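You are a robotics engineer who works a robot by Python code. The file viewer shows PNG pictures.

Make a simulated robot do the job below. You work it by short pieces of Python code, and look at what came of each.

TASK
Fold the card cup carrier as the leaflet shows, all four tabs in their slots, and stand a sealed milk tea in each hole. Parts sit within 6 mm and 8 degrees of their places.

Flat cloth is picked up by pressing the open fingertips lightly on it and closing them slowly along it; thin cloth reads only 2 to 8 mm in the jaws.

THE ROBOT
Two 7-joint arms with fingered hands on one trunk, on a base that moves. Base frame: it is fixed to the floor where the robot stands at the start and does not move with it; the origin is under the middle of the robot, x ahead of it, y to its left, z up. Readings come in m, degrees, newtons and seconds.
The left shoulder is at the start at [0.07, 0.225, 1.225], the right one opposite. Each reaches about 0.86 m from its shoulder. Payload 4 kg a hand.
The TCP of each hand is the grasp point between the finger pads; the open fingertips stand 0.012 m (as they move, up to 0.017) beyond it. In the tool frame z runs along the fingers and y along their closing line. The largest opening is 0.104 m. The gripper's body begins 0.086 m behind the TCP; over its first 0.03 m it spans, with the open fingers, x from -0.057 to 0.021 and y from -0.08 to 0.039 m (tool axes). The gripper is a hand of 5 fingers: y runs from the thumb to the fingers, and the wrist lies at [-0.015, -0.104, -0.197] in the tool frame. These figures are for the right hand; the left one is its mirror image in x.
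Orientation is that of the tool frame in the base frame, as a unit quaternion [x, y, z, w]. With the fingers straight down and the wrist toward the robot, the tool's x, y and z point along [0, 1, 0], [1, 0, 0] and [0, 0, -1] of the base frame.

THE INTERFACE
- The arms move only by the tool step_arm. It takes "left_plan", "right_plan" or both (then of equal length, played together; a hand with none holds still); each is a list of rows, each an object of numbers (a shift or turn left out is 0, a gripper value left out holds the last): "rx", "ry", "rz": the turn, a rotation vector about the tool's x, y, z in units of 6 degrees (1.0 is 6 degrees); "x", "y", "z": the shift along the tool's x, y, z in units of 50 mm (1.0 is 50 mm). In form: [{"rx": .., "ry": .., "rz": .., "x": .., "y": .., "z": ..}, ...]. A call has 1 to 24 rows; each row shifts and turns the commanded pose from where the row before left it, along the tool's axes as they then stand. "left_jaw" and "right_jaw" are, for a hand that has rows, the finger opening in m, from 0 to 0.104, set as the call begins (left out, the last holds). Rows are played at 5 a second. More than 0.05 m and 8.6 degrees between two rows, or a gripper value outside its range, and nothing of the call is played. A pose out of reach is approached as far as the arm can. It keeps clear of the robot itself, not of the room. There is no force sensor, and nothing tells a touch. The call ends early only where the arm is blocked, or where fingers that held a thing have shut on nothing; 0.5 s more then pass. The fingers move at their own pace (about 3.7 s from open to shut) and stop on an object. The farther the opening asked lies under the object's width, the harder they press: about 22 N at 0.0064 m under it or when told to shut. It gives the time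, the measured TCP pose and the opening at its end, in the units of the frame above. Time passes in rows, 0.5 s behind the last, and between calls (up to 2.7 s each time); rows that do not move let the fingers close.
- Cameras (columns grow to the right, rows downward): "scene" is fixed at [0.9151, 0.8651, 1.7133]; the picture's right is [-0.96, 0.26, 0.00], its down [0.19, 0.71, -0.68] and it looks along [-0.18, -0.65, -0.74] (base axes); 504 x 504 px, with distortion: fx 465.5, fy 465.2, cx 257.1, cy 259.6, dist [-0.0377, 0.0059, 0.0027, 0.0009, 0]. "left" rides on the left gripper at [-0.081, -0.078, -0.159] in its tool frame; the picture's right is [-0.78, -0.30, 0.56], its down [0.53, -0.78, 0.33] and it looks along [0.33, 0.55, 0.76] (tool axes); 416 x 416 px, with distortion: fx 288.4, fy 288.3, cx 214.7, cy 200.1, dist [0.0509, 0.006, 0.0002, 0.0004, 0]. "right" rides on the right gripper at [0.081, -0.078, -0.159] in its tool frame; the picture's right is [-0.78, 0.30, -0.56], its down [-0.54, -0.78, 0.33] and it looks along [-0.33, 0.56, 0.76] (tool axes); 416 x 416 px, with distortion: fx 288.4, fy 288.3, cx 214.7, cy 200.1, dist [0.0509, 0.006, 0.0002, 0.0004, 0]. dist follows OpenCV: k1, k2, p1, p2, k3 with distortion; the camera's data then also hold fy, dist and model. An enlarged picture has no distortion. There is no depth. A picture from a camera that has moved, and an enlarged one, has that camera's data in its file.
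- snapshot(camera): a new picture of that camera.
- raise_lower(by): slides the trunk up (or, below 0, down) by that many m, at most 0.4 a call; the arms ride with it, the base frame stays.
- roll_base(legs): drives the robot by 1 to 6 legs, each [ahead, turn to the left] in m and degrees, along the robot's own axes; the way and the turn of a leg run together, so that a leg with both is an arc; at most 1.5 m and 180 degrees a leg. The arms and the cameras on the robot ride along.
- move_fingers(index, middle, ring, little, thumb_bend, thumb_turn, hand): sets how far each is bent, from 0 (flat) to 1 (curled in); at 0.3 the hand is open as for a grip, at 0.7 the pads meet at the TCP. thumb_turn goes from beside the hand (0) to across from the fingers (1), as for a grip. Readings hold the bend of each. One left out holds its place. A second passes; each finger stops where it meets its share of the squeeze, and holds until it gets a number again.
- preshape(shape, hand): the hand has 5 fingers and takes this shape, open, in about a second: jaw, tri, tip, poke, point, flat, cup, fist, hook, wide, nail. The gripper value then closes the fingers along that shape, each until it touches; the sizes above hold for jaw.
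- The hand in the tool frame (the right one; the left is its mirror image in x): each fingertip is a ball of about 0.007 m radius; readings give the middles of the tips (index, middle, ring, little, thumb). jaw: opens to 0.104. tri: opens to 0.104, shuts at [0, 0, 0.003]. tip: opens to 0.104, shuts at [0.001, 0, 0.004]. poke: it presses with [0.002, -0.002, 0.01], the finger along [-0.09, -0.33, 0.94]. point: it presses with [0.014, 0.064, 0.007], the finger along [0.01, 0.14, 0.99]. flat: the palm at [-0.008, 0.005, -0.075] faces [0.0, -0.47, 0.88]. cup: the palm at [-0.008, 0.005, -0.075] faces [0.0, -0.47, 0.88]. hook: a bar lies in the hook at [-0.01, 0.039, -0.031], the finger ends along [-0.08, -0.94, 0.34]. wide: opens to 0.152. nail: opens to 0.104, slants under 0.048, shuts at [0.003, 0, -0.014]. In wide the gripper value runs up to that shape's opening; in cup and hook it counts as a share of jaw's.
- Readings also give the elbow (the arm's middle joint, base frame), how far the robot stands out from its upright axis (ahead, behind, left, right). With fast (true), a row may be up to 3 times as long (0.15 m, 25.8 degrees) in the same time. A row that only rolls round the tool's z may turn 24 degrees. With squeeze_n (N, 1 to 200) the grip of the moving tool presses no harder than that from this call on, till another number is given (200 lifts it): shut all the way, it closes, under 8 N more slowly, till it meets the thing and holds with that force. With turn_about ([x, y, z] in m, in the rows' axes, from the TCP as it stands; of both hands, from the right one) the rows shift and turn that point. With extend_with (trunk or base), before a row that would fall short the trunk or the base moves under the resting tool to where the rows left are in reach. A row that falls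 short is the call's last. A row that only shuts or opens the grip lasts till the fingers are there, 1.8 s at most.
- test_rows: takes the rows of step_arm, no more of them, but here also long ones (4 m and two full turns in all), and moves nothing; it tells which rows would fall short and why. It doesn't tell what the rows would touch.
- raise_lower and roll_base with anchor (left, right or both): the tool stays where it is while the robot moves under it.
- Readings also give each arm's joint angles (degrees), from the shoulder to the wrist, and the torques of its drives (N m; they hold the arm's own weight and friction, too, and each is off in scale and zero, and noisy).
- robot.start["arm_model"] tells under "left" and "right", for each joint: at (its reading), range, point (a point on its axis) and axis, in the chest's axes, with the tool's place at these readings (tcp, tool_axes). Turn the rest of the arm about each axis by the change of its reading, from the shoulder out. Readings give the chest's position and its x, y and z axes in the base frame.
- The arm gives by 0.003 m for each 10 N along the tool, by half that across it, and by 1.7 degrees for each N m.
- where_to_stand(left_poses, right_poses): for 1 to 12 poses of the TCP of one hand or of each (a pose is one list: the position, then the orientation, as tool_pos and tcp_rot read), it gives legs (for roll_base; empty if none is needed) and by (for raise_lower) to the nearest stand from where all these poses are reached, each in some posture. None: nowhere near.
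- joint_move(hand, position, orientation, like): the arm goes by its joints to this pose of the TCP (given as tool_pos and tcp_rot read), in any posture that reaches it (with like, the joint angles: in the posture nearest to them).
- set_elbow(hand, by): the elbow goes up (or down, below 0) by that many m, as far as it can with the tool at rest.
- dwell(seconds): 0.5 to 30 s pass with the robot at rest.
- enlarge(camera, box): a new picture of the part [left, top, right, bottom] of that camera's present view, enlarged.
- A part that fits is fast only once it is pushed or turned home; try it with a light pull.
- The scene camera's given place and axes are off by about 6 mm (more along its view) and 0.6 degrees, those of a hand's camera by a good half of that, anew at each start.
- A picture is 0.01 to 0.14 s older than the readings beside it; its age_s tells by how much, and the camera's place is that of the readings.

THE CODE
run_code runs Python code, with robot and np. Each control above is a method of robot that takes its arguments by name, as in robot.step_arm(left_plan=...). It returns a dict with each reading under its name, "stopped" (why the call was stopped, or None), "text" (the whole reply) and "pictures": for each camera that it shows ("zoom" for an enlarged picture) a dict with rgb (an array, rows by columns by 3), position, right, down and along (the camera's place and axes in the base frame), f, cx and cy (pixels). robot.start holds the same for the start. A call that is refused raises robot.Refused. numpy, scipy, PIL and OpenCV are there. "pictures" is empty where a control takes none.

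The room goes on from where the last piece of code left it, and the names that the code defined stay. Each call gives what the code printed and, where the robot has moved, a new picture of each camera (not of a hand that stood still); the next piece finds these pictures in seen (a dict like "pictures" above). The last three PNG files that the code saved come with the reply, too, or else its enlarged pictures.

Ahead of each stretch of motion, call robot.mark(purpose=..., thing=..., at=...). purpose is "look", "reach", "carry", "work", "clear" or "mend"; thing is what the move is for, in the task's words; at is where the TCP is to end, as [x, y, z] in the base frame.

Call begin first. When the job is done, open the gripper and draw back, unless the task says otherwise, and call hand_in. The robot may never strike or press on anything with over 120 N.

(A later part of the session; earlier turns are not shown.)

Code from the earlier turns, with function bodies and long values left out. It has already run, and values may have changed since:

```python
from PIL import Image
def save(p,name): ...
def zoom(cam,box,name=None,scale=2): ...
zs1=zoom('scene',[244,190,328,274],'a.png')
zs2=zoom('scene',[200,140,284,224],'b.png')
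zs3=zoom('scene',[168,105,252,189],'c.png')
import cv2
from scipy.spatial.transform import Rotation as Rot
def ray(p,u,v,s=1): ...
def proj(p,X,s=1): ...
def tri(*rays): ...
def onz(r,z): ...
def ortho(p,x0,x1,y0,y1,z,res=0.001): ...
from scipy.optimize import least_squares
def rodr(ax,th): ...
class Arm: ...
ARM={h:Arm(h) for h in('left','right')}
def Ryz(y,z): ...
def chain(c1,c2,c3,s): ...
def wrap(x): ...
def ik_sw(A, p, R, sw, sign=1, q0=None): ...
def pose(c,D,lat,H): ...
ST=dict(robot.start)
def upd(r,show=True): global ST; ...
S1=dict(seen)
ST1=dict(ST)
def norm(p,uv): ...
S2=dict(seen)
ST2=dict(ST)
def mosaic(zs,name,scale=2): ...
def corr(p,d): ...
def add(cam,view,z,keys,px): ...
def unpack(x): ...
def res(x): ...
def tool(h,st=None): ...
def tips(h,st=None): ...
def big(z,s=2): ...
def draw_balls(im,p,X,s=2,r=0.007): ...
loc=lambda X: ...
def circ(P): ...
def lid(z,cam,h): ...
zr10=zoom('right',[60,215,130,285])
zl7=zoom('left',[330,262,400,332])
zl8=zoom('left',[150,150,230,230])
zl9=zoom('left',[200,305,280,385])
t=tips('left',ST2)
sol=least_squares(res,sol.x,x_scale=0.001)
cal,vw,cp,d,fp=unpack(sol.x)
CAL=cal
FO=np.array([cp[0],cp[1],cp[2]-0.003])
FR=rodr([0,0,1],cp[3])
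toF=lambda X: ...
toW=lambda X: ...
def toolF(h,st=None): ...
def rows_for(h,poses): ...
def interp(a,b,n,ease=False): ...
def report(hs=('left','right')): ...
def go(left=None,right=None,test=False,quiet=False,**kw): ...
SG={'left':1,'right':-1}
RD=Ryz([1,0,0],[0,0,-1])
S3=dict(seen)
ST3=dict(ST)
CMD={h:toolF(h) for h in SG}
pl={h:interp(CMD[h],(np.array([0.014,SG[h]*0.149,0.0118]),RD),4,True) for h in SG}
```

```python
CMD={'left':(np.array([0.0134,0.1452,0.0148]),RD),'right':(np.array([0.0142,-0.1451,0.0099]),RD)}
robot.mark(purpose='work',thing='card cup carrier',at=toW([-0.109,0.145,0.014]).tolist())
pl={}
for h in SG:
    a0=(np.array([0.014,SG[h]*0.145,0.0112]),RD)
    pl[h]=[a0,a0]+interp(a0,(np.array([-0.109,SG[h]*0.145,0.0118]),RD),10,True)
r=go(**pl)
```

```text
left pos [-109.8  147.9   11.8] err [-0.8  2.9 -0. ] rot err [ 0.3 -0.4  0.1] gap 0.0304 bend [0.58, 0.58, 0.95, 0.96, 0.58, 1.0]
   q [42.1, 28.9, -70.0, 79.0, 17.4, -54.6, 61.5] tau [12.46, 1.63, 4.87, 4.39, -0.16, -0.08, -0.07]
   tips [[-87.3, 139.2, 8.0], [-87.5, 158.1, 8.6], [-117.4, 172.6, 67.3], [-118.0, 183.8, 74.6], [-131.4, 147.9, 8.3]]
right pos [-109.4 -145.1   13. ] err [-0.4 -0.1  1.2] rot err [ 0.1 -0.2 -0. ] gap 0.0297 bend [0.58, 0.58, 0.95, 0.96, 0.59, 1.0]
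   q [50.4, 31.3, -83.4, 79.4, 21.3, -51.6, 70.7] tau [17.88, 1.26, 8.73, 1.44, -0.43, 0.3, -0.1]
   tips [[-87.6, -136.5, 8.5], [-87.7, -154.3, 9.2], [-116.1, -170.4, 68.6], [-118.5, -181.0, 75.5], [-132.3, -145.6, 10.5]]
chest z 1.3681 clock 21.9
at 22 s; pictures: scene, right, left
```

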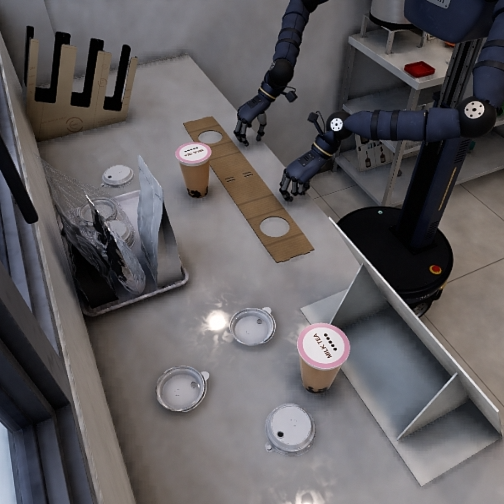

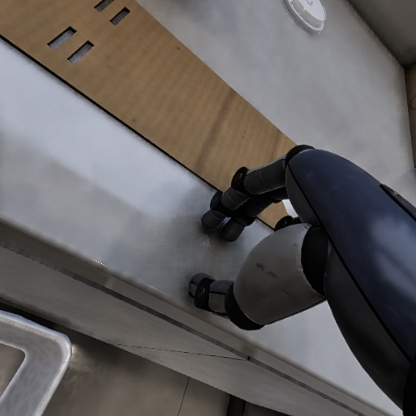

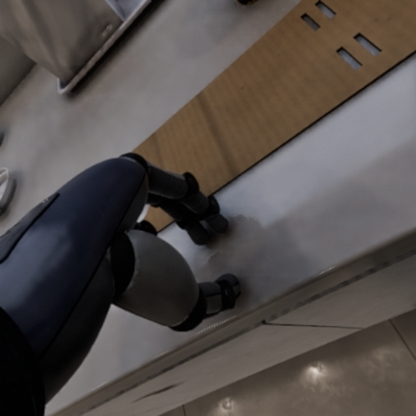

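```python
S4=dict(seen);ST4=dict(ST)
n1=zoom('scene',[244,190,328,274]);n2=zoom('scene',[200,140,284,224]);n3=zoom('scene',[168,105,252,189])
def shift(a,b,box):
    g=lambda z:cv2.cvtColor(np.asarray(z['rgb']).astype(np.uint8),cv2.COLOR_RGB2GRAY).astype(np.float32)
    x0,y0,x1,y1=box;T=g(a)[y0:y1,x0:x1];I=g(b)[y0-12:y1+12,x0-12:x1+12]
    m=cv2.matchTemplate(cv2.resize(I,None,fx=5,fy=5,interpolation=cv2.INTER_CUBIC),cv2.resize(T,None,fx=5,fy=5,interpolation=cv2.INTER_CUBIC),cv2.TM_CCOEFF_NORMED);_,v,_,l=cv2.minMaxLoc(m);return np.array(l)/5-12,v
print(shift(zs1,n1,(170,330,440,460)),shift(zs2,n2,(140,180,330,265)),shift(zs3,n3,(80,55,330,200)))
mosaic([zs2,n2],'a.png',1)
zr11=zoom('right',[170,185,300,315]);zl10=zoom('left',[150,190,280,320])
Image.fromarray(np.hstack([draw_balls(big(zr11),corr(zr11,CAL['right']),tips('right')),draw_balls(big(zl10),corr(zl10,CAL['left']),tips('left'))])).save('b.png')
z=zoom('scene',[255,135,339,219],'c.png')
```

```text
(array([0., 0.]), 0.9918582439422607) (array([0., 0.]), 0.9932988882064819) (array([0., 0.]), 0.9953917860984802)
at 22 s; pictures: a.png, b.png, c.png
```

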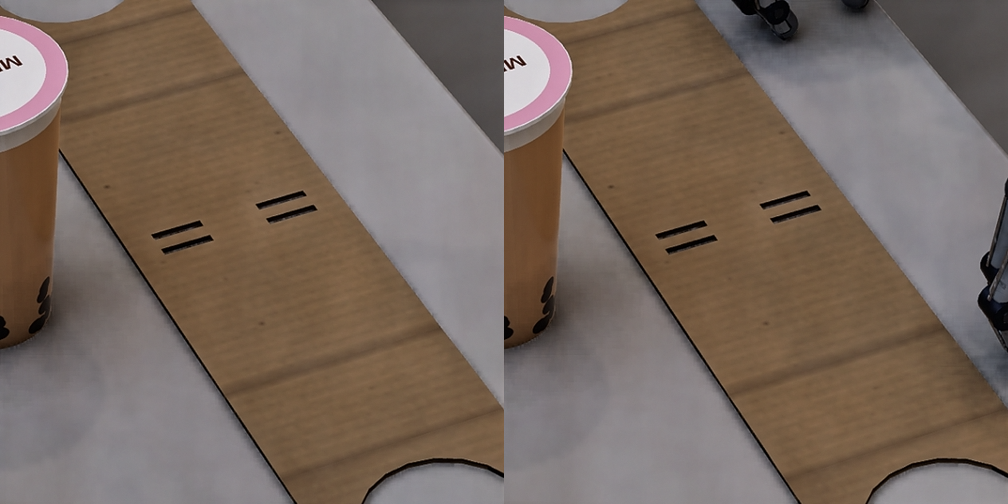

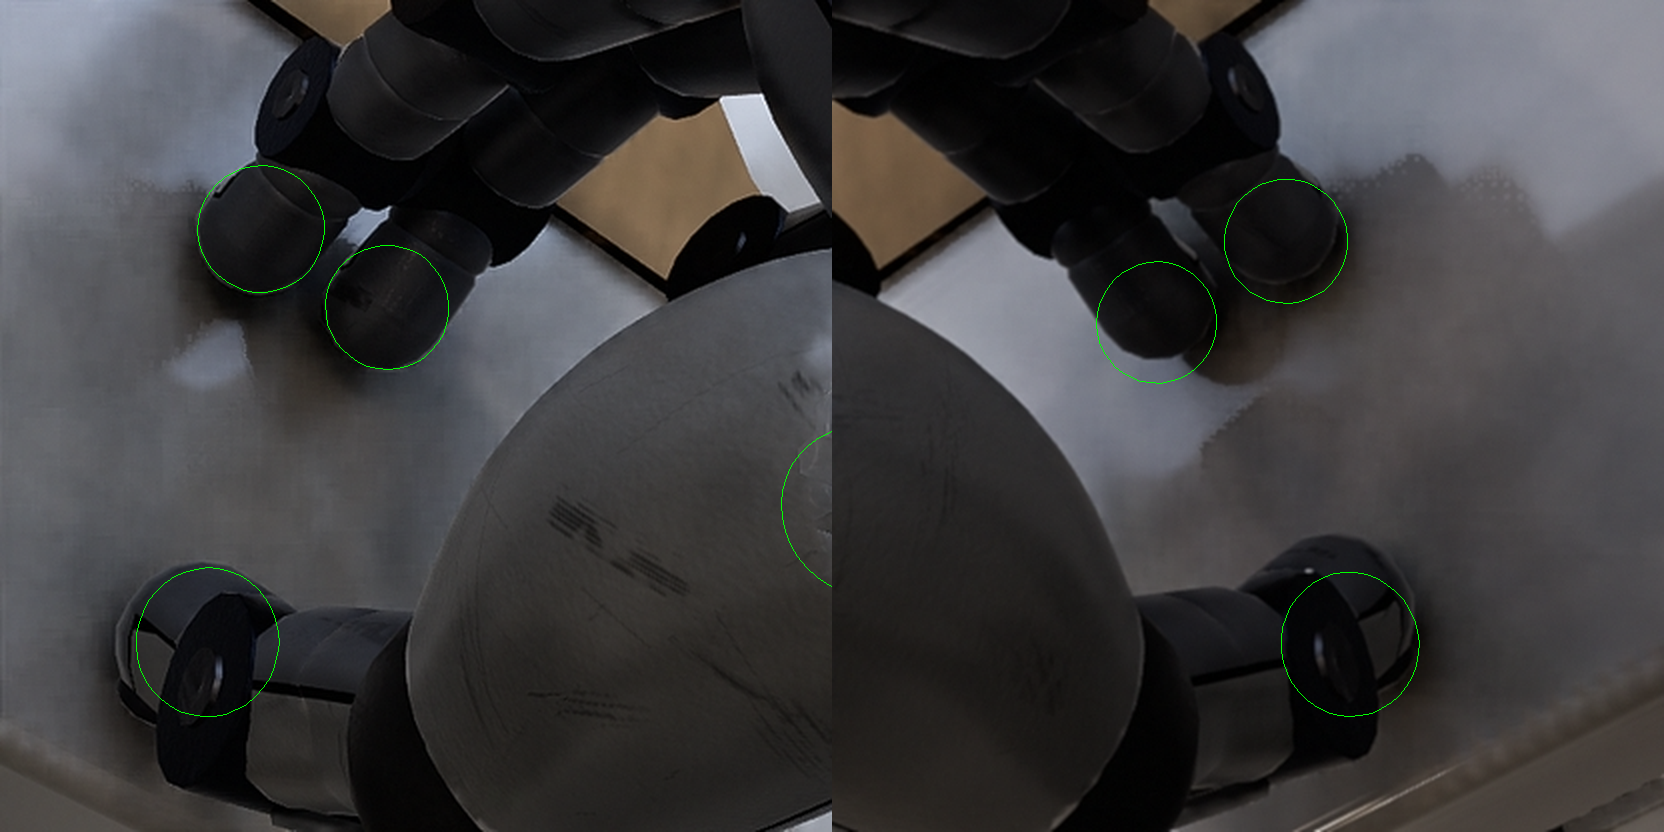

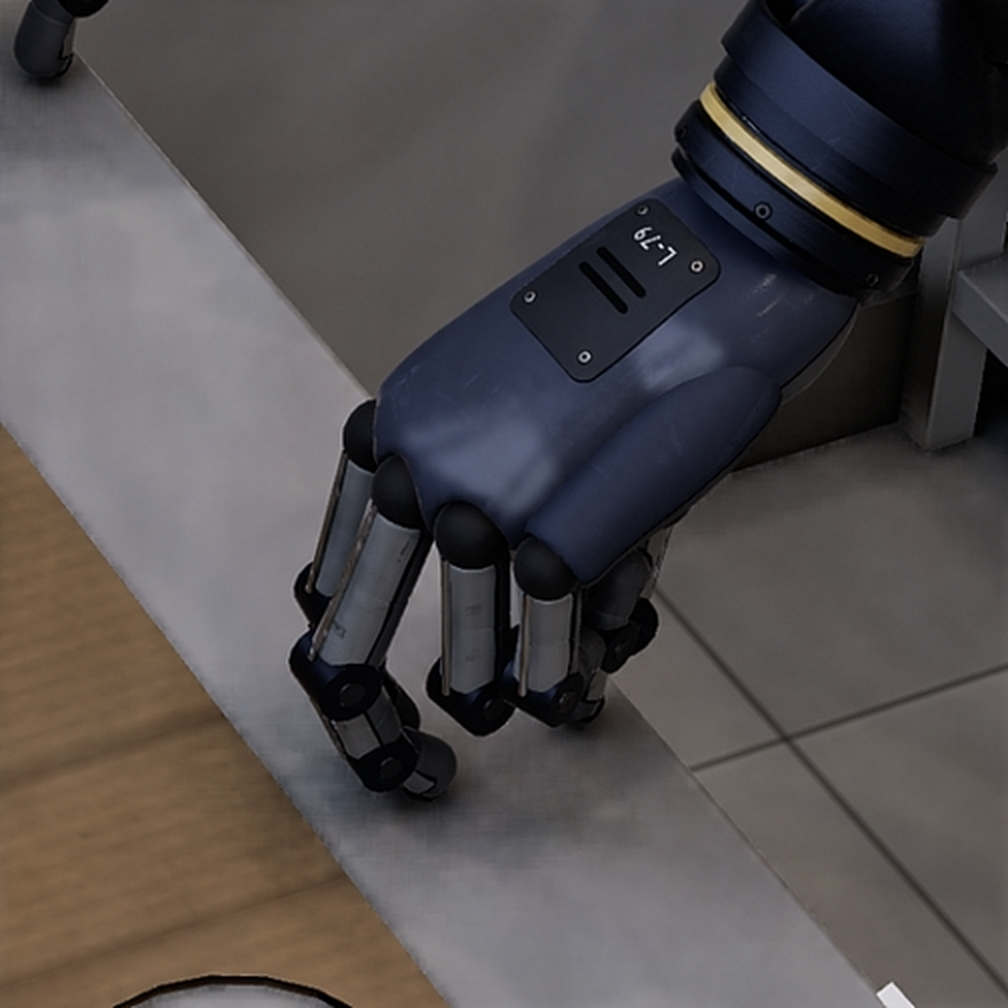

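```python
robot.mark(purpose='mend',thing='card cup carrier',at=toW([-0.062,0.232,0.012]).tolist())
pl={}
for h in SG:
    s=SG[h]
    wp=[(-0.108,0.147,0.019),(-0.098,0.162,0.028),(-0.080,0.188,0.032),(-0.062,0.214,0.031),(-0.051,0.228,0.026),(-0.048,0.232,0.019),(-0.048,0.232,0.0125),(-0.052,0.232,0.0118),(-0.057,0.232,0.0118),(-0.062,0.232,0.0118)]
    pl[h]=[(np.array([x,s*y,z]),RD) for x,y,z in wp]
r=go(**pl)
n2=zoom('scene',[200,140,284,224]);print(shift(zs2,n2,(140,180,330,265)))
mosaic([zs2,n2],'a.png',1)
zr11=zoom('right',[170,185,300,315]);zl10=zoom('left',[150,190,280,320]);mosaic([zr11,zl10],'b.png')
```

```text
left pos [-61.2 236.2  13.6] err [0.8 4.2 1.8] rot err [ 0.4 -0.1  0.1] gap 0.0312 bend [0.58, 0.58, 0.95, 0.96, 0.57, 1.0]
   q [46.2, 33.0, -69.1, 67.3, 29.4, -43.3, 48.8] tau [15.13, 2.53, 5.8, 3.99, -0.18, 0.53, 0.01]
   tips [[-38.8, 227.4, 9.7], [-38.9, 246.3, 10.3], [-68.7, 260.8, 69.1], [-69.2, 271.9, 76.5], [-84.5, 236.1, 10.3]]
right pos [ -62.6 -233.3   12.7] err [-0.6 -1.3  0.9] rot err [ 0.1 -0.1 -0. ] gap 0.0297 bend [0.58, 0.58, 0.95, 0.96, 0.59, 1.0]
   q [53.7, 35.2, -83.3, 67.5, 33.5, -39.1, 57.2] tau [18.8, 2.91, 8.25, 0.95, -0.34, 0.35, -0.06]
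   tips [[-40.9, -224.7, 8.1], [-40.9, -242.5, 8.8], [-69.2, -258.5, 68.3], [-71.5, -269.1, 75.2], [-85.5, -233.8, 10.2]]
chest z 1.3686 clock 24.4
(array([11.6, -1.8]), 0.9824188351631165)
at 24 s; pictures: scene, right, left, a.png, b.png
```

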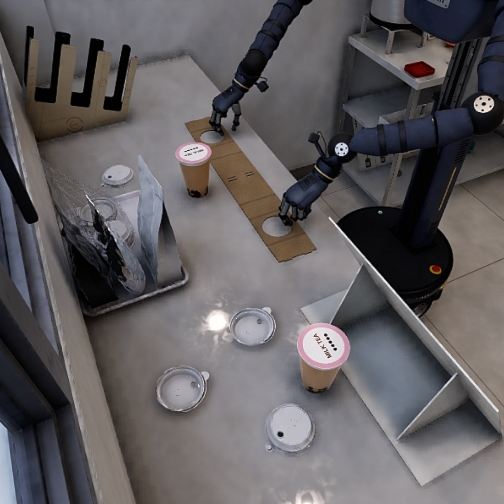

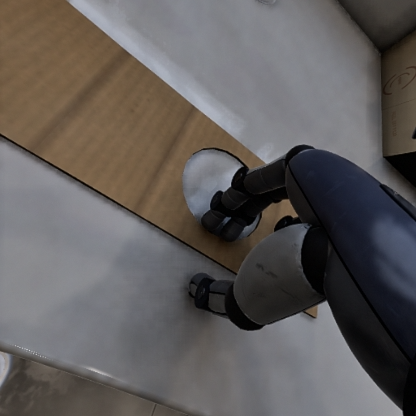

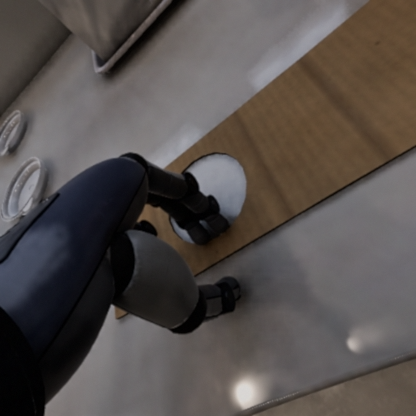

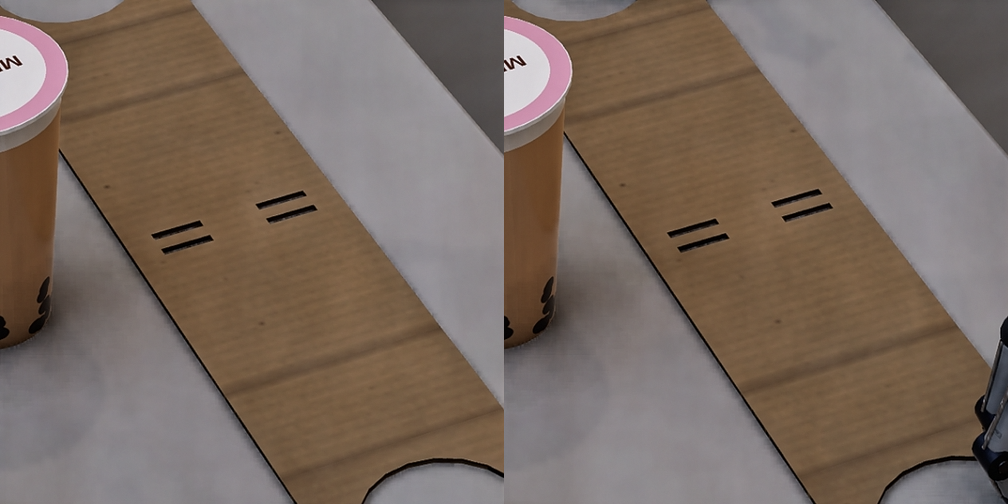

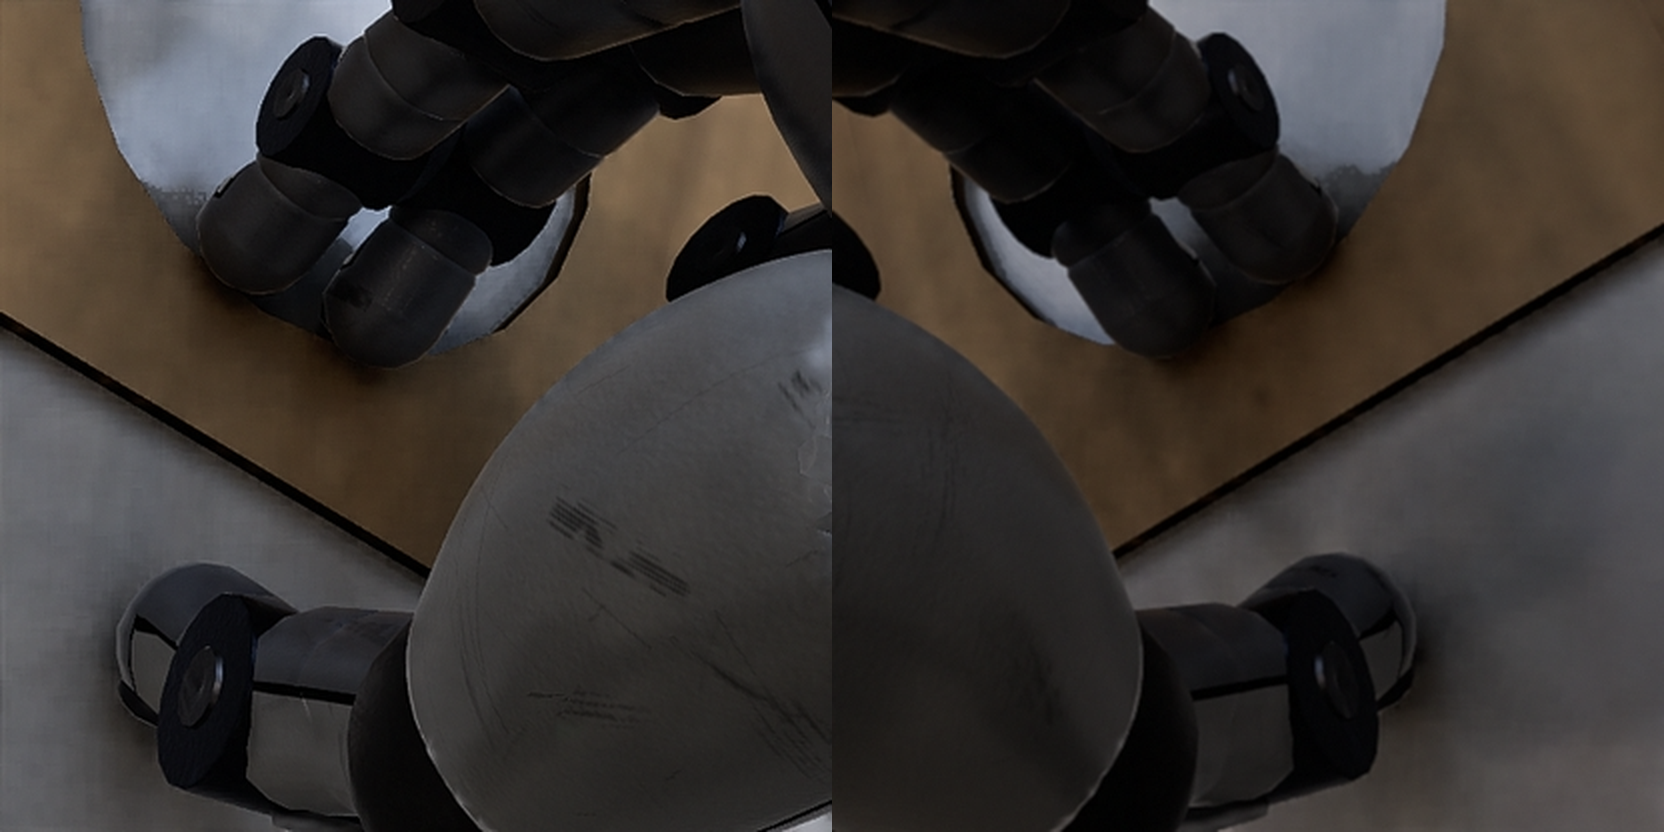

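```python
robot.mark(purpose='work',thing='card cup carrier',at=toW([-0.177,0.232,0.012]).tolist())
pl={}
for h,z0 in (('left',0.0104),('right',0.0110)):
    s=SG[h]; y=0.231 if h=='left' else -0.232
    a0=(np.array([-0.063,y,z0]),RD)
    pl[h]=[a0]+interp(a0,(np.array([-0.177,y,0.0113]),RD),12,True)
r=go(**pl)
S5=None
n2=zoom('scene',[236,130,320,214],'a.png')
```

```text
left pos [-178.6  233.3   10.3] err [-1.6  2.3 -1. ] rot err [ 0.4 -0.1  0.1] gap 0.0308 bend [0.59, 0.58, 0.95, 0.96, 0.58, 1.0]
   q [33.8, 46.0, -67.9, 95.1, 15.8, -51.7, 64.3] tau [11.6, 3.62, 6.19, 4.95, -0.32, 0.3, 0.01]
   tips [[-156.2, 224.6, 6.4], [-156.3, 243.5, 7.0], [-186.0, 257.9, 65.8], [-186.5, 269.1, 73.2], [-201.9, 233.2, 7.0]]
right pos [-176.9 -232.5   11.1] err [ 0.1 -0.5 -0.2] rot err [ 0.1 -0.1 -0. ] gap 0.0311 bend [0.59, 0.59, 0.95, 0.96, 0.58, 1.0]
   q [44.6, 48.6, -83.2, 94.7, 16.9, -48.2, 74.1] tau [14.21, 3.89, 8.09, 1.6, -0.32, 0.2, -0.12]
   tips [[-155.3, -223.2, 6.6], [-155.2, -241.7, 7.2], [-183.5, -257.7, 66.7], [-185.9, -268.4, 73.6], [-199.8, -233.0, 8.6]]
chest z 1.3676 clock 27.6
at 28 s; pictures: scene, right, left, a.png
```

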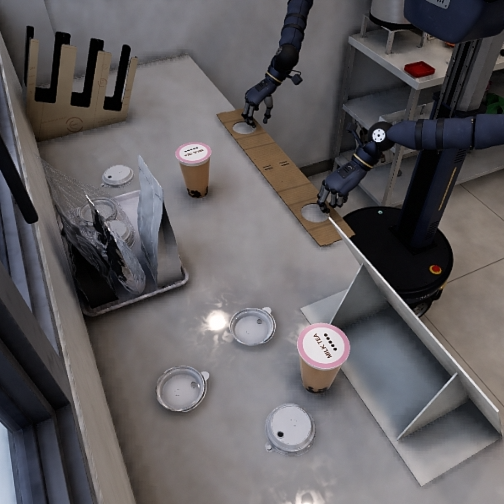

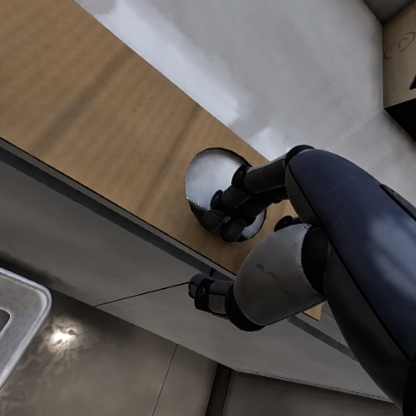

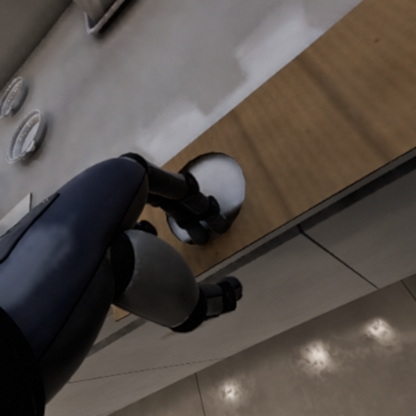

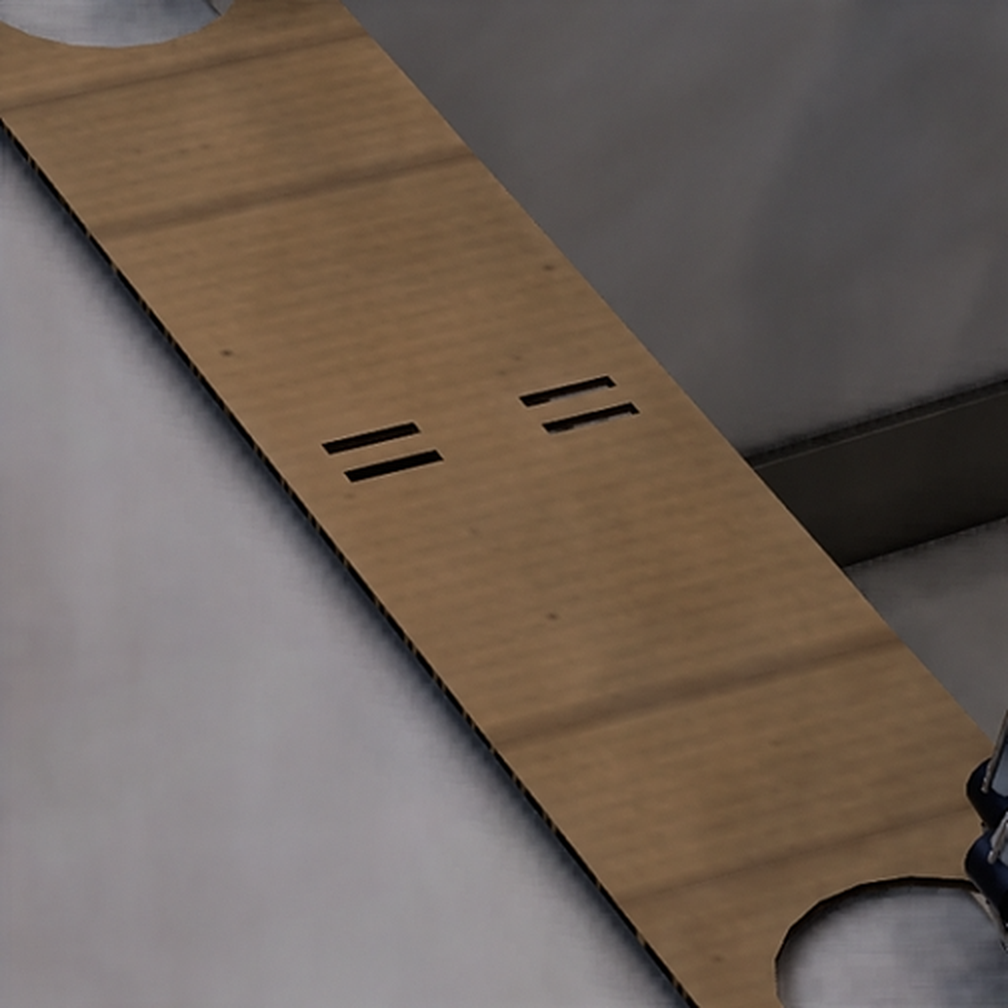

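```python
L3,LW,LT,LFl,TAB,TH=0.1143,0.064,0.108,0.0622,0.003,0.003
def chestT(st=None):
    st=st or ST; return np.array(st['chest position']),Rot.from_matrix(np.array(st['chest axes']).T).as_matrix()
def F2C(p,R,dz=0):
    c,M=chestT(); return M.T@(toW(p)-c-[0,0,dz]),M.T@FR@R
def C2F(p,R=None):
    c,M=chestT(); q=toF(c+np.asarray(p)@M.T); return q if R is None else (q,FR.T@M@R)
def ik_j3(A,p,R,q0):
    q=np.array(q0,float);idx=[0,1,3,4,5,6]
    for k in range(60):
        x,Rx,P,Ax=A.fk(q);e=np.r_[p-x,0.3*Rot.from_matrix(R@Rx.T).as_rotvec()]
        if np.linalg.norm(e)<1e-4:break
        J=np.r_[np.cross(Ax,x-P).T,0.3*Ax.T][:,idx];dq=np.linalg.solve(J.T@J+1e-6*np.eye(6),J.T@e);dq*=min(1,0.2/np.abs(dq).max());q[idx]+=np.degrees(dq)
    return q,np.linalg.norm(e)
dvec=lambda t:np.array([np.cos(np.radians(t)),np.sin(np.radians(t))])
def Rroll(h,ph):
    s=SG[h];t=np.radians(ph); return Ryz([0,s*np.sin(t),-np.cos(t)],[1,0,0])
def pinch_pose(h,c1,c2,c3,s=0.022,X=-0.172,Y0=0,lag=0):
    yz=np.array([L3,0.002])+LW*dvec(c3)+LT*dvec(c2+c3)+s*dvec(c1+c2+c3)
    return np.array([X,Y0+SG[h]*yz[0],yz[1]]),Rroll(h,c1+c2+c3+lag)
pth=[(0,0,0),(10,0,0),(20,0,0),(45,0,0),(75,5,0),(100,10,0),(90,45,0),(90,70,0),(90,100,0),(90,95,25),(90,90,45),(90,90,70),(90,90,90)]
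A=ARM['left']
for dz in (0,0.04):
  for sw in (30,50,70):
    q=ik_sw(A,*F2C(*pinch_pose('left',0,0,0,X=-0.205),dz),sw);print('dz',dz,'sw',sw,'pre',q.round())
    Q=[]
    for c in pth:
        q,e=ik_j3(A,*F2C(*pinch_pose('left',*c),dz),q);Q.append(q)
    print(np.array(Q).round().astype(int).T[[0,1,3,4,5,6]])
```

```text
dz 0 sw 30 pre [ -15.   17.   -6.   93. -177.   24.   16.]
[[ -10  -10  -10   -8   -5    0   -2   -2   -2   -4   -6   -6   -6]
 [  16   13   10    3   -2   -2   -3   -3   -3   -4   -6   -9  -11]
 [  89   89   89   84   72   57   63   62   61   69   73   75   74]
 [-175 -191 -206 -244 -288 -313 -328 -344 -364 -378 -391 -412 -430]
 [  25   27   29   33   45   60   64   67   67   58   51   42   34]
 [  12   16   19   27   35   34   17    4  -13  -22  -27  -34  -38]]
dz 0 sw 50 pre [-12.  31. -21.  93. 164.  26.  51.]
[[ -6  -6  -6  -5  -3   2   0   0   0  -2  -3  -4  -4]
 [ 29  26  23  16   9   6   6   6   5   6   5   2   0]
 [ 89  89  89  84  72  57  63  62  61  69  73  75  74]
 [169 158 148 122  89  65  51  34  15   4  -6 -24 -42]
 [ 26  31  36  45  56  67  70  71  68  57  48  34  24]
 [ 45  44  42  37  33  28   9  -5 -23 -34 -42 -49 -52]]
dz 0 sw 70 pre [ -3.  43. -41.  93. 152.  32.  80.]
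[[  2   2   2   2   4   7   5   6   6   4   4   3   4]
 [ 40  38  36  28  19  14  16  15  14  16  16  14  11]
 [ 89  89  89  84  72  57  63  62  61  69  73  75  74]
 [157 153 148 131 105  84  70  55  37  29  24  16  12]
 [ 30  38  44  57  69  77  80  79  73  60  50  33  20]
 [ 75  68  62  49  35  25   4 -14 -33 -49 -60 -76 -90]]
dz 0.04 sw 30 pre [-13.  16.  -7.  84. 180.  17.  18.]
[[ -7  -7  -7  -6  -1   7   3   4   4   0  -1  -2  -2]
 [ 15  12  10   4  -1  -2  -2  -3  -3  -3  -5  -7  -9]
 [ 79  80  79  73  59  38  47  46  45  55  60  63  62]
 [184 163 144 105  66  45  32  17  -1 -14 -25 -42 -56]
 [ 18  20  23  31  49  69  73  77  77  66  58  47  37]
 [ 13  23  29  41  46  42  22   6 -14 -26 -33 -44 -52]]
dz 0.04 sw 50 pre [ -9.  28. -24.  84. 154.  20.  60.]
[[ -4  -4  -4  -3   2   8   5   6   6   3   1   0   0]
 [ 27  24  22  15   8   4   5   4   3   5   4   2   0]
 [ 79  80  79  73  59  38  47  46  45  55  60  63  62]
 [160 149 140 115  84  63  50  35  17   6  -2 -16 -27]
 [ 20  26  31  43  58  74  78  80  78  66  56  41  30]
 [ 53  53  52  48  43  38  17  -1 -21 -35 -44 -57 -66]]
dz 0.04 sw 70 pre [ -0.  39. -44.  84. 142.  28.  89.]
[[  4   4   4   5   7  12  10  10  11   8   7   7   7]
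 [ 37  35  32  25  16   9  11  11  10  13  13  12   9]
 [ 79  80  79  73  59  38  47  46  45  55  60  63  62]
 [147 145 141 126 103  83  70  55  37  29  24  16  14]
 [ 26  33  40  54  69  80  85  86  82  69  58  41  29]
 [ 84  76  70  57  44  36  12  -7 -28 -46 -58 -75 -91]]
at 28 s; pictures: none, as the robot has not moved
```

```python
def hand_pts(h,gap=0.03):
    g=gap/2+0.008
    P=[(0.009,g,0.004,.008),(-0.009,g,0.004,.008),(0,-g,0.003,.008),(0.012,g+0.012,-0.012,.009),(-0.009,g+0.014,-0.012,.009),(0.013,g+0.016,-0.036,.011),(-0.009,g+0.018,-0.036,.011),
       (-0.028,0.022,-0.028,.011),(-0.044,0.018,-0.038,.010),(-0.027,0.0,-0.036,.009),(0,-g-0.012,-0.015,.011),(0.002,-g-0.014,-0.045,.013),(0.004,-0.04,-0.08,.02),
       (0.01,0.022,-0.075,.014),(-0.015,0.022,-0.075,.016),(-0.044,0.015,-0.078,.014),(0,-0.015,-0.1,.024),(-0.034,-0.015,-0.1,.024),(-0.015,-0.062,-0.141,.043),(-0.015,-0.104,-0.197,.055),(0.081,-0.078,-0.165,.028)]
    P=np.array(P)
    if h=='left':P[:,0]*=-1
    return P
def clear_counter(h,p,R,gap=0.03,edge=-0.178,top=0.004):
    H=hand_pts(h,gap);X=p+H[:,:3]@R.T
    dx=edge-X[:,0];dz=X[:,2]-top
    d=np.where((dx>0)&(dz>0),np.hypot(dx,dz),np.maximum(dx,dz))-H[:,3];return d.min(),d.argmin()
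DZ=0.035
QT={};PRE={}
for h in SG:
    A=ARM[h];PRE[h]=(np.array([-0.225,SG[h]*0.309,0.02]),Rroll(h,8))
    q1=ik_sw(A,*F2C(*PRE[h],DZ),70);QT[h]=q1;q0=np.array(ST[h+'_joint angles']);print(h,q0,q1.round())
    for s in np.linspace(0,1,11):
        x,R,P,_=A.fk(q0+(q1-q0)*s);p,R=C2F(x,R);p[2]+=DZ
        print((p*1000).round(),np.round(clear_counter(h,p,R)[0],3))
```

```text
left [ 33.8  46.  -67.9  95.1  15.8 -51.7  64.3] [ -3.  42. -44.  92. 143.  38.  81.]
[-178.  232.   46.] 0.03
[-210.  180.   34.] 0.015
[-232.  133.   39.] 0.027
[-241.   99.   58.] 0.043
[-238.   82.   82.] 0.057
[-223.   84.  103.] 0.066
[-205.  106.  115.] 0.065
[-188.  145.  113.] 0.055
[-183.  196.   95.] 0.037
[-193.  253.   62.] 0.02
[-225.  309.   20.] 0.035
right [ 44.6  48.6 -83.2  94.7  16.9 -48.2  74.1] [ -4.  41. -43.  92. 143.  37.  81.]
[-177. -235.   46.] 0.03
[-212. -181.   32.] 0.014
[-236. -131.   36.] 0.026
[-247.  -94.   55.] 0.043
[-242.  -73.   79.] 0.056
[-227.  -73.  101.] 0.064
[-206.  -94.  114.] 0.064
[-188. -134.  112.] 0.054
[-181. -188.   94.] 0.037
[-192. -249.   62.] 0.019
[-225. -309.   20.] 0.035
at 28 s; pictures: none, as the robot has not moved
```

```python
robot.mark(purpose='reach',thing='end flaps of the card cup carrier',at=toW([-0.172,0.309,0.002]).tolist())
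pl={h:[(np.array([x,SG[h]*y,z]),RD) for x,y,z in [(-0.176,0.232,0.017),(-0.177,0.235,0.028),(-0.187,0.248,0.040),(-0.205,0.268,0.046)]] for h in SG}
go(**pl,quiet=True)
upd(robot.raise_lower(by=DZ),False)
def jmove(h,pose,like):
    r=upd(robot.joint_move(hand=h,position=toW(pose[0]).tolist(),orientation=Rot.from_matrix(FR@pose[1]).as_quat().tolist(),like=[float(v) for v in like]),False)
    if r['stopped']: print('STOPPED',r['stopped']); CMD[h]=toolF(h)
    else: CMD[h]=(np.array(pose[0],float),pose[1])
    return r
for h in SG:
    PRE[h]=(np.array([-0.235,SG[h]*0.309,0.012]),Rroll(h,6))
    r=jmove(h,PRE[h],ik_sw(ARM[h],*F2C(*PRE[h]),70))
    if r['stopped']: break
report()
```

```text
left pos [-236.2  308.5   11.3] err [-1.2 -0.5 -0.7] rot err [ 0.1  0.2 -0.1] gap 0.0304 bend [0.59, 0.58, 0.95, 0.96, 0.58, 1.0]
   q [-6.5, 40.3, -41.3, 91.0, 141.1, 34.6, 82.5] tau [4.39, 4.65, 3.78, 7.05, -0.35, 0.02, 0.0]
   tips [[-232.4, 319.6, -10.1], [-232.9, 300.8, -12.0], [-291.7, 282.9, 16.1], [-299.0, 271.8, 15.5], [-232.9, 306.1, 34.5]]
right pos [-233.8 -307.9   11.6] err [ 1.2  1.1 -0.4] rot err [ 0.3  0.2 -0.1] gap 0.0314 bend [0.58, 0.59, 0.95, 0.96, 0.58, 1.0]
   q [-7.6, 39.8, -39.2, 90.8, 141.2, 33.2, 81.6] tau [5.87, 6.18, 4.81, 3.57, -0.43, 0.11, -0.16]
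   tips [[-230.0, -319.0, -8.6], [-230.0, -300.9, -10.9], [-289.5, -282.1, 15.7], [-296.4, -271.4, 16.9], [-231.4, -305.1, 34.3]]
chest z 1.404 clock 37.1
at 37 s; pictures: scene, right, left
```

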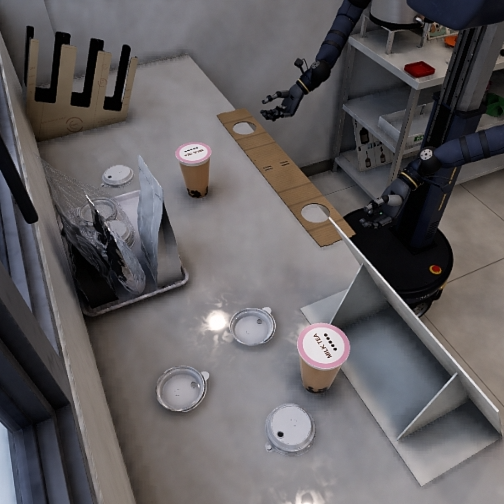

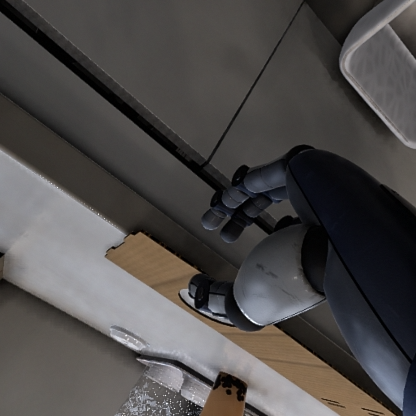

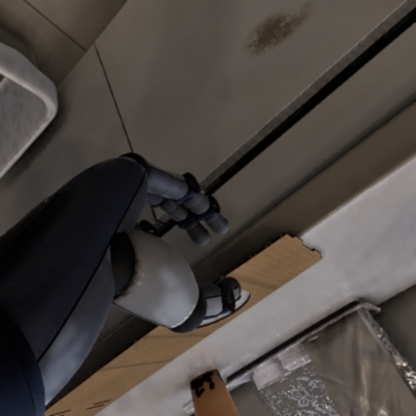

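```python
S5=dict(seen);ST5=dict(ST)
CARD=dict(X=-0.121,Y=0.0,Z=0.0,yaw=0.0,rx=0.0,ry=0.0,L1=0,L2=0,L3=0,R1=0,R2=0,R3=0)
HO=0.0   # hinge offset from the mid-plane toward the inner face
def cpt(c,side,panel,x,u,n=1):
    # panel 0 base,1 wall,2 top,3 flap; u along the panel from its inner hinge; n=+1 inner face,-1 outer face
    s=1 if side=='L' else -1
    ang=np.cumsum([0,c[side+'3'],c[side+'2'],c[side+'1']]);Ls=[L3,LW,LT]
    yz=np.array([0,TH/2+HO])
    for i in range(panel): yz=yz+Ls[i]*dvec(ang[i])
    yz=yz+u*dvec(ang[panel])+(n*TH/2-HO)*dvec(ang[panel]+90)
    return np.array([c['X'],c['Y'],c['Z']])+Rot.from_euler('xyz',[c['rx'],c['ry'],c['yaw']],degrees=True).apply([x,s*yz[0],yz[1]])
Wh=0.056
def card_lines(c,faces=(1,)):
    out=[]
    for sd_ in 'LR':
      for n in faces:
        out.append([cpt(c,sd_,0,x,u,n) for x,u in [(-Wh,0),(-Wh,L3),(Wh,L3),(Wh,0)]])
        out.append([cpt(c,sd_,1,x,u,n) for x,u in [(-Wh,0),(-Wh,LW),(Wh,LW),(Wh,0)]])
        out.append([cpt(c,sd_,2,x,u,n) for x,u in [(-Wh,0),(-Wh,LT),(Wh,LT),(Wh,0)]])
        out.append([cpt(c,sd_,2,0.0395*np.cos(t),LT/2+0.0395*np.sin(t),n) for t in np.linspace(0,2*np.pi,25)])
        E=LFl;T=LFl+TAB
        out.append([cpt(c,sd_,3,x,u,n) for x,u in [(-Wh,0),(-.053,E),(-.04,E),(-.038,T),(-.018,T),(-.016,E),(.016,E),(.018,T),(.038,T),(.04,E),(.053,E),(Wh,0)]])
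      for sx in (1,-1): out.append([cpt(c,sd_,0,sx*x,u,1) for x,u in [(.015,.004),(.041,.004),(.041,.0087),(.015,.0087),(.015,.004)]])
    return out
def overlay(z,cam,c=None,s=2,faces=(1,),balls=True):
    im=big(z,s);p=corr(z,CAL[cam])
    for ln in card_lines(c or CARD,faces):
        X=toW(np.array(ln))
        for a_,b_ in zip(X[:-1],X[1:]):
            seg=np.linspace(a_,b_,6)
            if ((seg-p['position'])@p['along']).min()<0.03: continue
            cv2.polylines(im,[np.round(proj(p,seg,s)*8).astype(np.int32)],False,(0,255,255),1,cv2.LINE_AA,3)
    if balls:
        for h in SG:
            T=tips(h)[[0,1,4]]
            if ((T-p['position'])@p['along']).min()>0.05: draw_balls(im,p,T,s)
    return im
def sv(ims,name):
    h=max(i.shape[0] for i in ims);Image.fromarray(np.hstack([np.pad(i,((0,h-i.shape[0]),(0,0),(0,0))) for i in ims])).save(name)
za=zoom('scene',[205,95,289,179]);zb=zoom('scene',[278,170,362,254])
sv([overlay(za,'scene'),overlay(zb,'scene')],'a.png')
zc=zoom('right',[90,190,220,320]);zd=zoom('left',[205,190,335,320])
sv([overlay(zc,'right'),overlay(zd,'left')],'b.png')
pth=[(6,0,0),(20,0,0),(45,0,0),(75,5,0),(100,10,0),(90,45,0),(90,70,0),(90,100,0)]
r=go(left=[pinch_pose('left',*c) for c in pth],right=[pinch_pose('right',*c) for c in pth],test=True)
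p2=pth+[(90,95,25),(90,90,45),(90,90,70),(90,90,90)]
r=go(left=[pinch_pose('left',*c) for c in p2],right=[pinch_pose('right',*c) for c in pth+[pth[-1]]*4],test=True)
r=go(right=[pinch_pose('right',*c) for c in p2],test=True)
```

```text
every row is in reach
left fingertips at the last pose, as now bent (base frame): [[0.489, -0.113, 0.984], [0.486, -0.095, 0.987], [0.424, -0.085, 0.961], [0.415, -0.076, 0.962], [0.485, -0.096, 0.941]]
right fingertips at the last pose, as now bent (base frame): [[0.533, -0.359, 0.984], [0.536, -0.376, 0.987], [0.482, -0.407, 0.961], [0.477, -0.419, 0.962], [0.535, -0.376, 0.941]]
every row is in reach
left fingertips at the last pose, as now bent (base frame): [[0.514, -0.251, 0.894], [0.514, -0.251, 0.912], [0.451, -0.233, 0.928], [0.444, -0.233, 0.939], [0.505, -0.207, 0.903]]
right fingertips at the last pose, as now bent (base frame): [[0.533, -0.359, 0.984], [0.536, -0.376, 0.987], [0.482, -0.407, 0.961], [0.477, -0.419, 0.962], [0.535, -0.376, 0.941]]
every row is in reach
right fingertips at the last pose, as now bent (base frame): [[0.508, -0.22, 0.894], [0.508, -0.22, 0.912], [0.455, -0.259, 0.928], [0.449, -0.261, 0.939], [0.515, -0.265, 0.903]]
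at 37 s; pictures: scene, b.png
```

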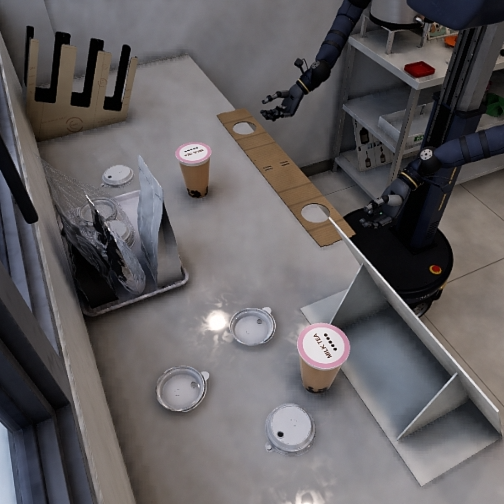

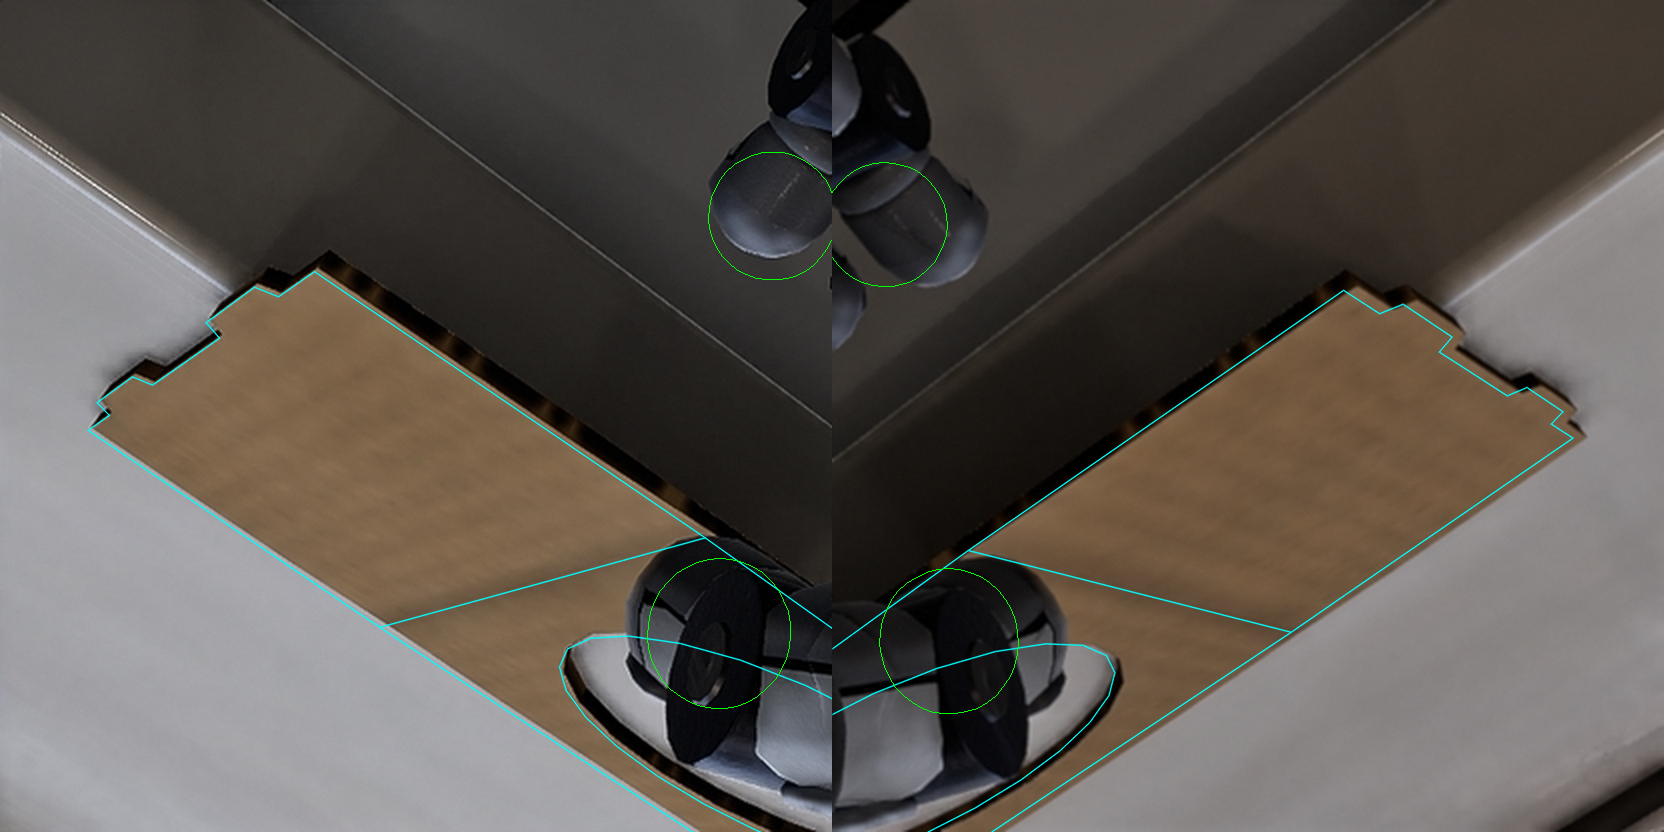

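```python
def rel(p,h,st):
    t,R=tool(h,st);M=Rot.from_matrix(np.c_[p['right'],p['down'],p['along']]).as_matrix();return R.T@(p['position']-t),R.T@M
r=robot.snapshot(camera='left');print(r['text']);print([k for k in r])
for h in SG:
    ref=rel(robot.start['pictures'][h],h,robot.start)
    for S_,st in ((robot.start['pictures'],robot.start),(S1,ST1),(S2,ST2),(S3,ST3),(S4,ST4),(S5,ST5)):
        a_,b_=rel(S_[h],h,st);print(h,(a_*1000).round(1),np.degrees(Rot.from_matrix(b_@ref[1].T).as_rotvec()).round(2))
sv([overlay(za,'scene'),overlay(zb,'scene')],'a.png')
```

```text
taken
['stopped', 'text', 'taken', 'pictures']
left [ -80.4  -77.1 -159. ] [0. 0. 0.]
left [ -80.5  -78.2 -161.2] [-0.22  0.02  0.11]
left [ -80.3  -78.3 -159.3] [-0.26  0.29  0.05]
left [ -81.1  -78.1 -160. ] [-0.27  0.17  0.08]
left [ -81.   -76.3 -160.6] [-0.22  0.12  0.02]
left [ -84.3  -79.6 -157.4] [-0.18  0.09  0.13]
right [  80.6  -78.8 -159.9] [0. 0. 0.]
right [  79.7  -79.  -160.1] [-0.03  0.17 -0.1 ]
right [  78.9  -79.7 -160.9] [-0.09  0.03 -0.  ]
right [  80.9  -80.5 -160.4] [-0.18  0.08  0.13]
right [  80.8  -79.7 -159.9] [-0.02  0.1   0.1 ]
right [  82.   -78.4 -160.1] [-0.13  0.04 -0.02]
at 37 s; pictures: none, as the robot has not moved
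```

```python
ze=zoom('scene',[240,70,324,154]);zf=zoom('scene',[335,170,419,254])
sv([overlay(za,'scene'),overlay(zb,'scene')],'d.png')
sv([overlay(ze,'scene'),overlay(zf,'scene')],'e.png')
for i in range(2):
    p=robot.snapshot(camera='left')['pictures']['left'];print(p['position'],S5['left']['position'],zd['position'])
for h in SG:
    x,R,_,_=ARM[h].fk(ST[h+'_joint angles']);print(C2F(x,R)[0])
```

```text
[0.2218 0.1026 0.9594] [0.2218 0.1026 0.9594] [0.2218 0.1026 0.9594]
[0.2218 0.1026 0.9594] [0.2218 0.1026 0.9594] [0.2218 0.1026 0.9594]
[-0.2359  0.3102  0.0124]
[-0.2354 -0.3086  0.0123]
at 37 s; pictures: none, as the robot has not moved
```

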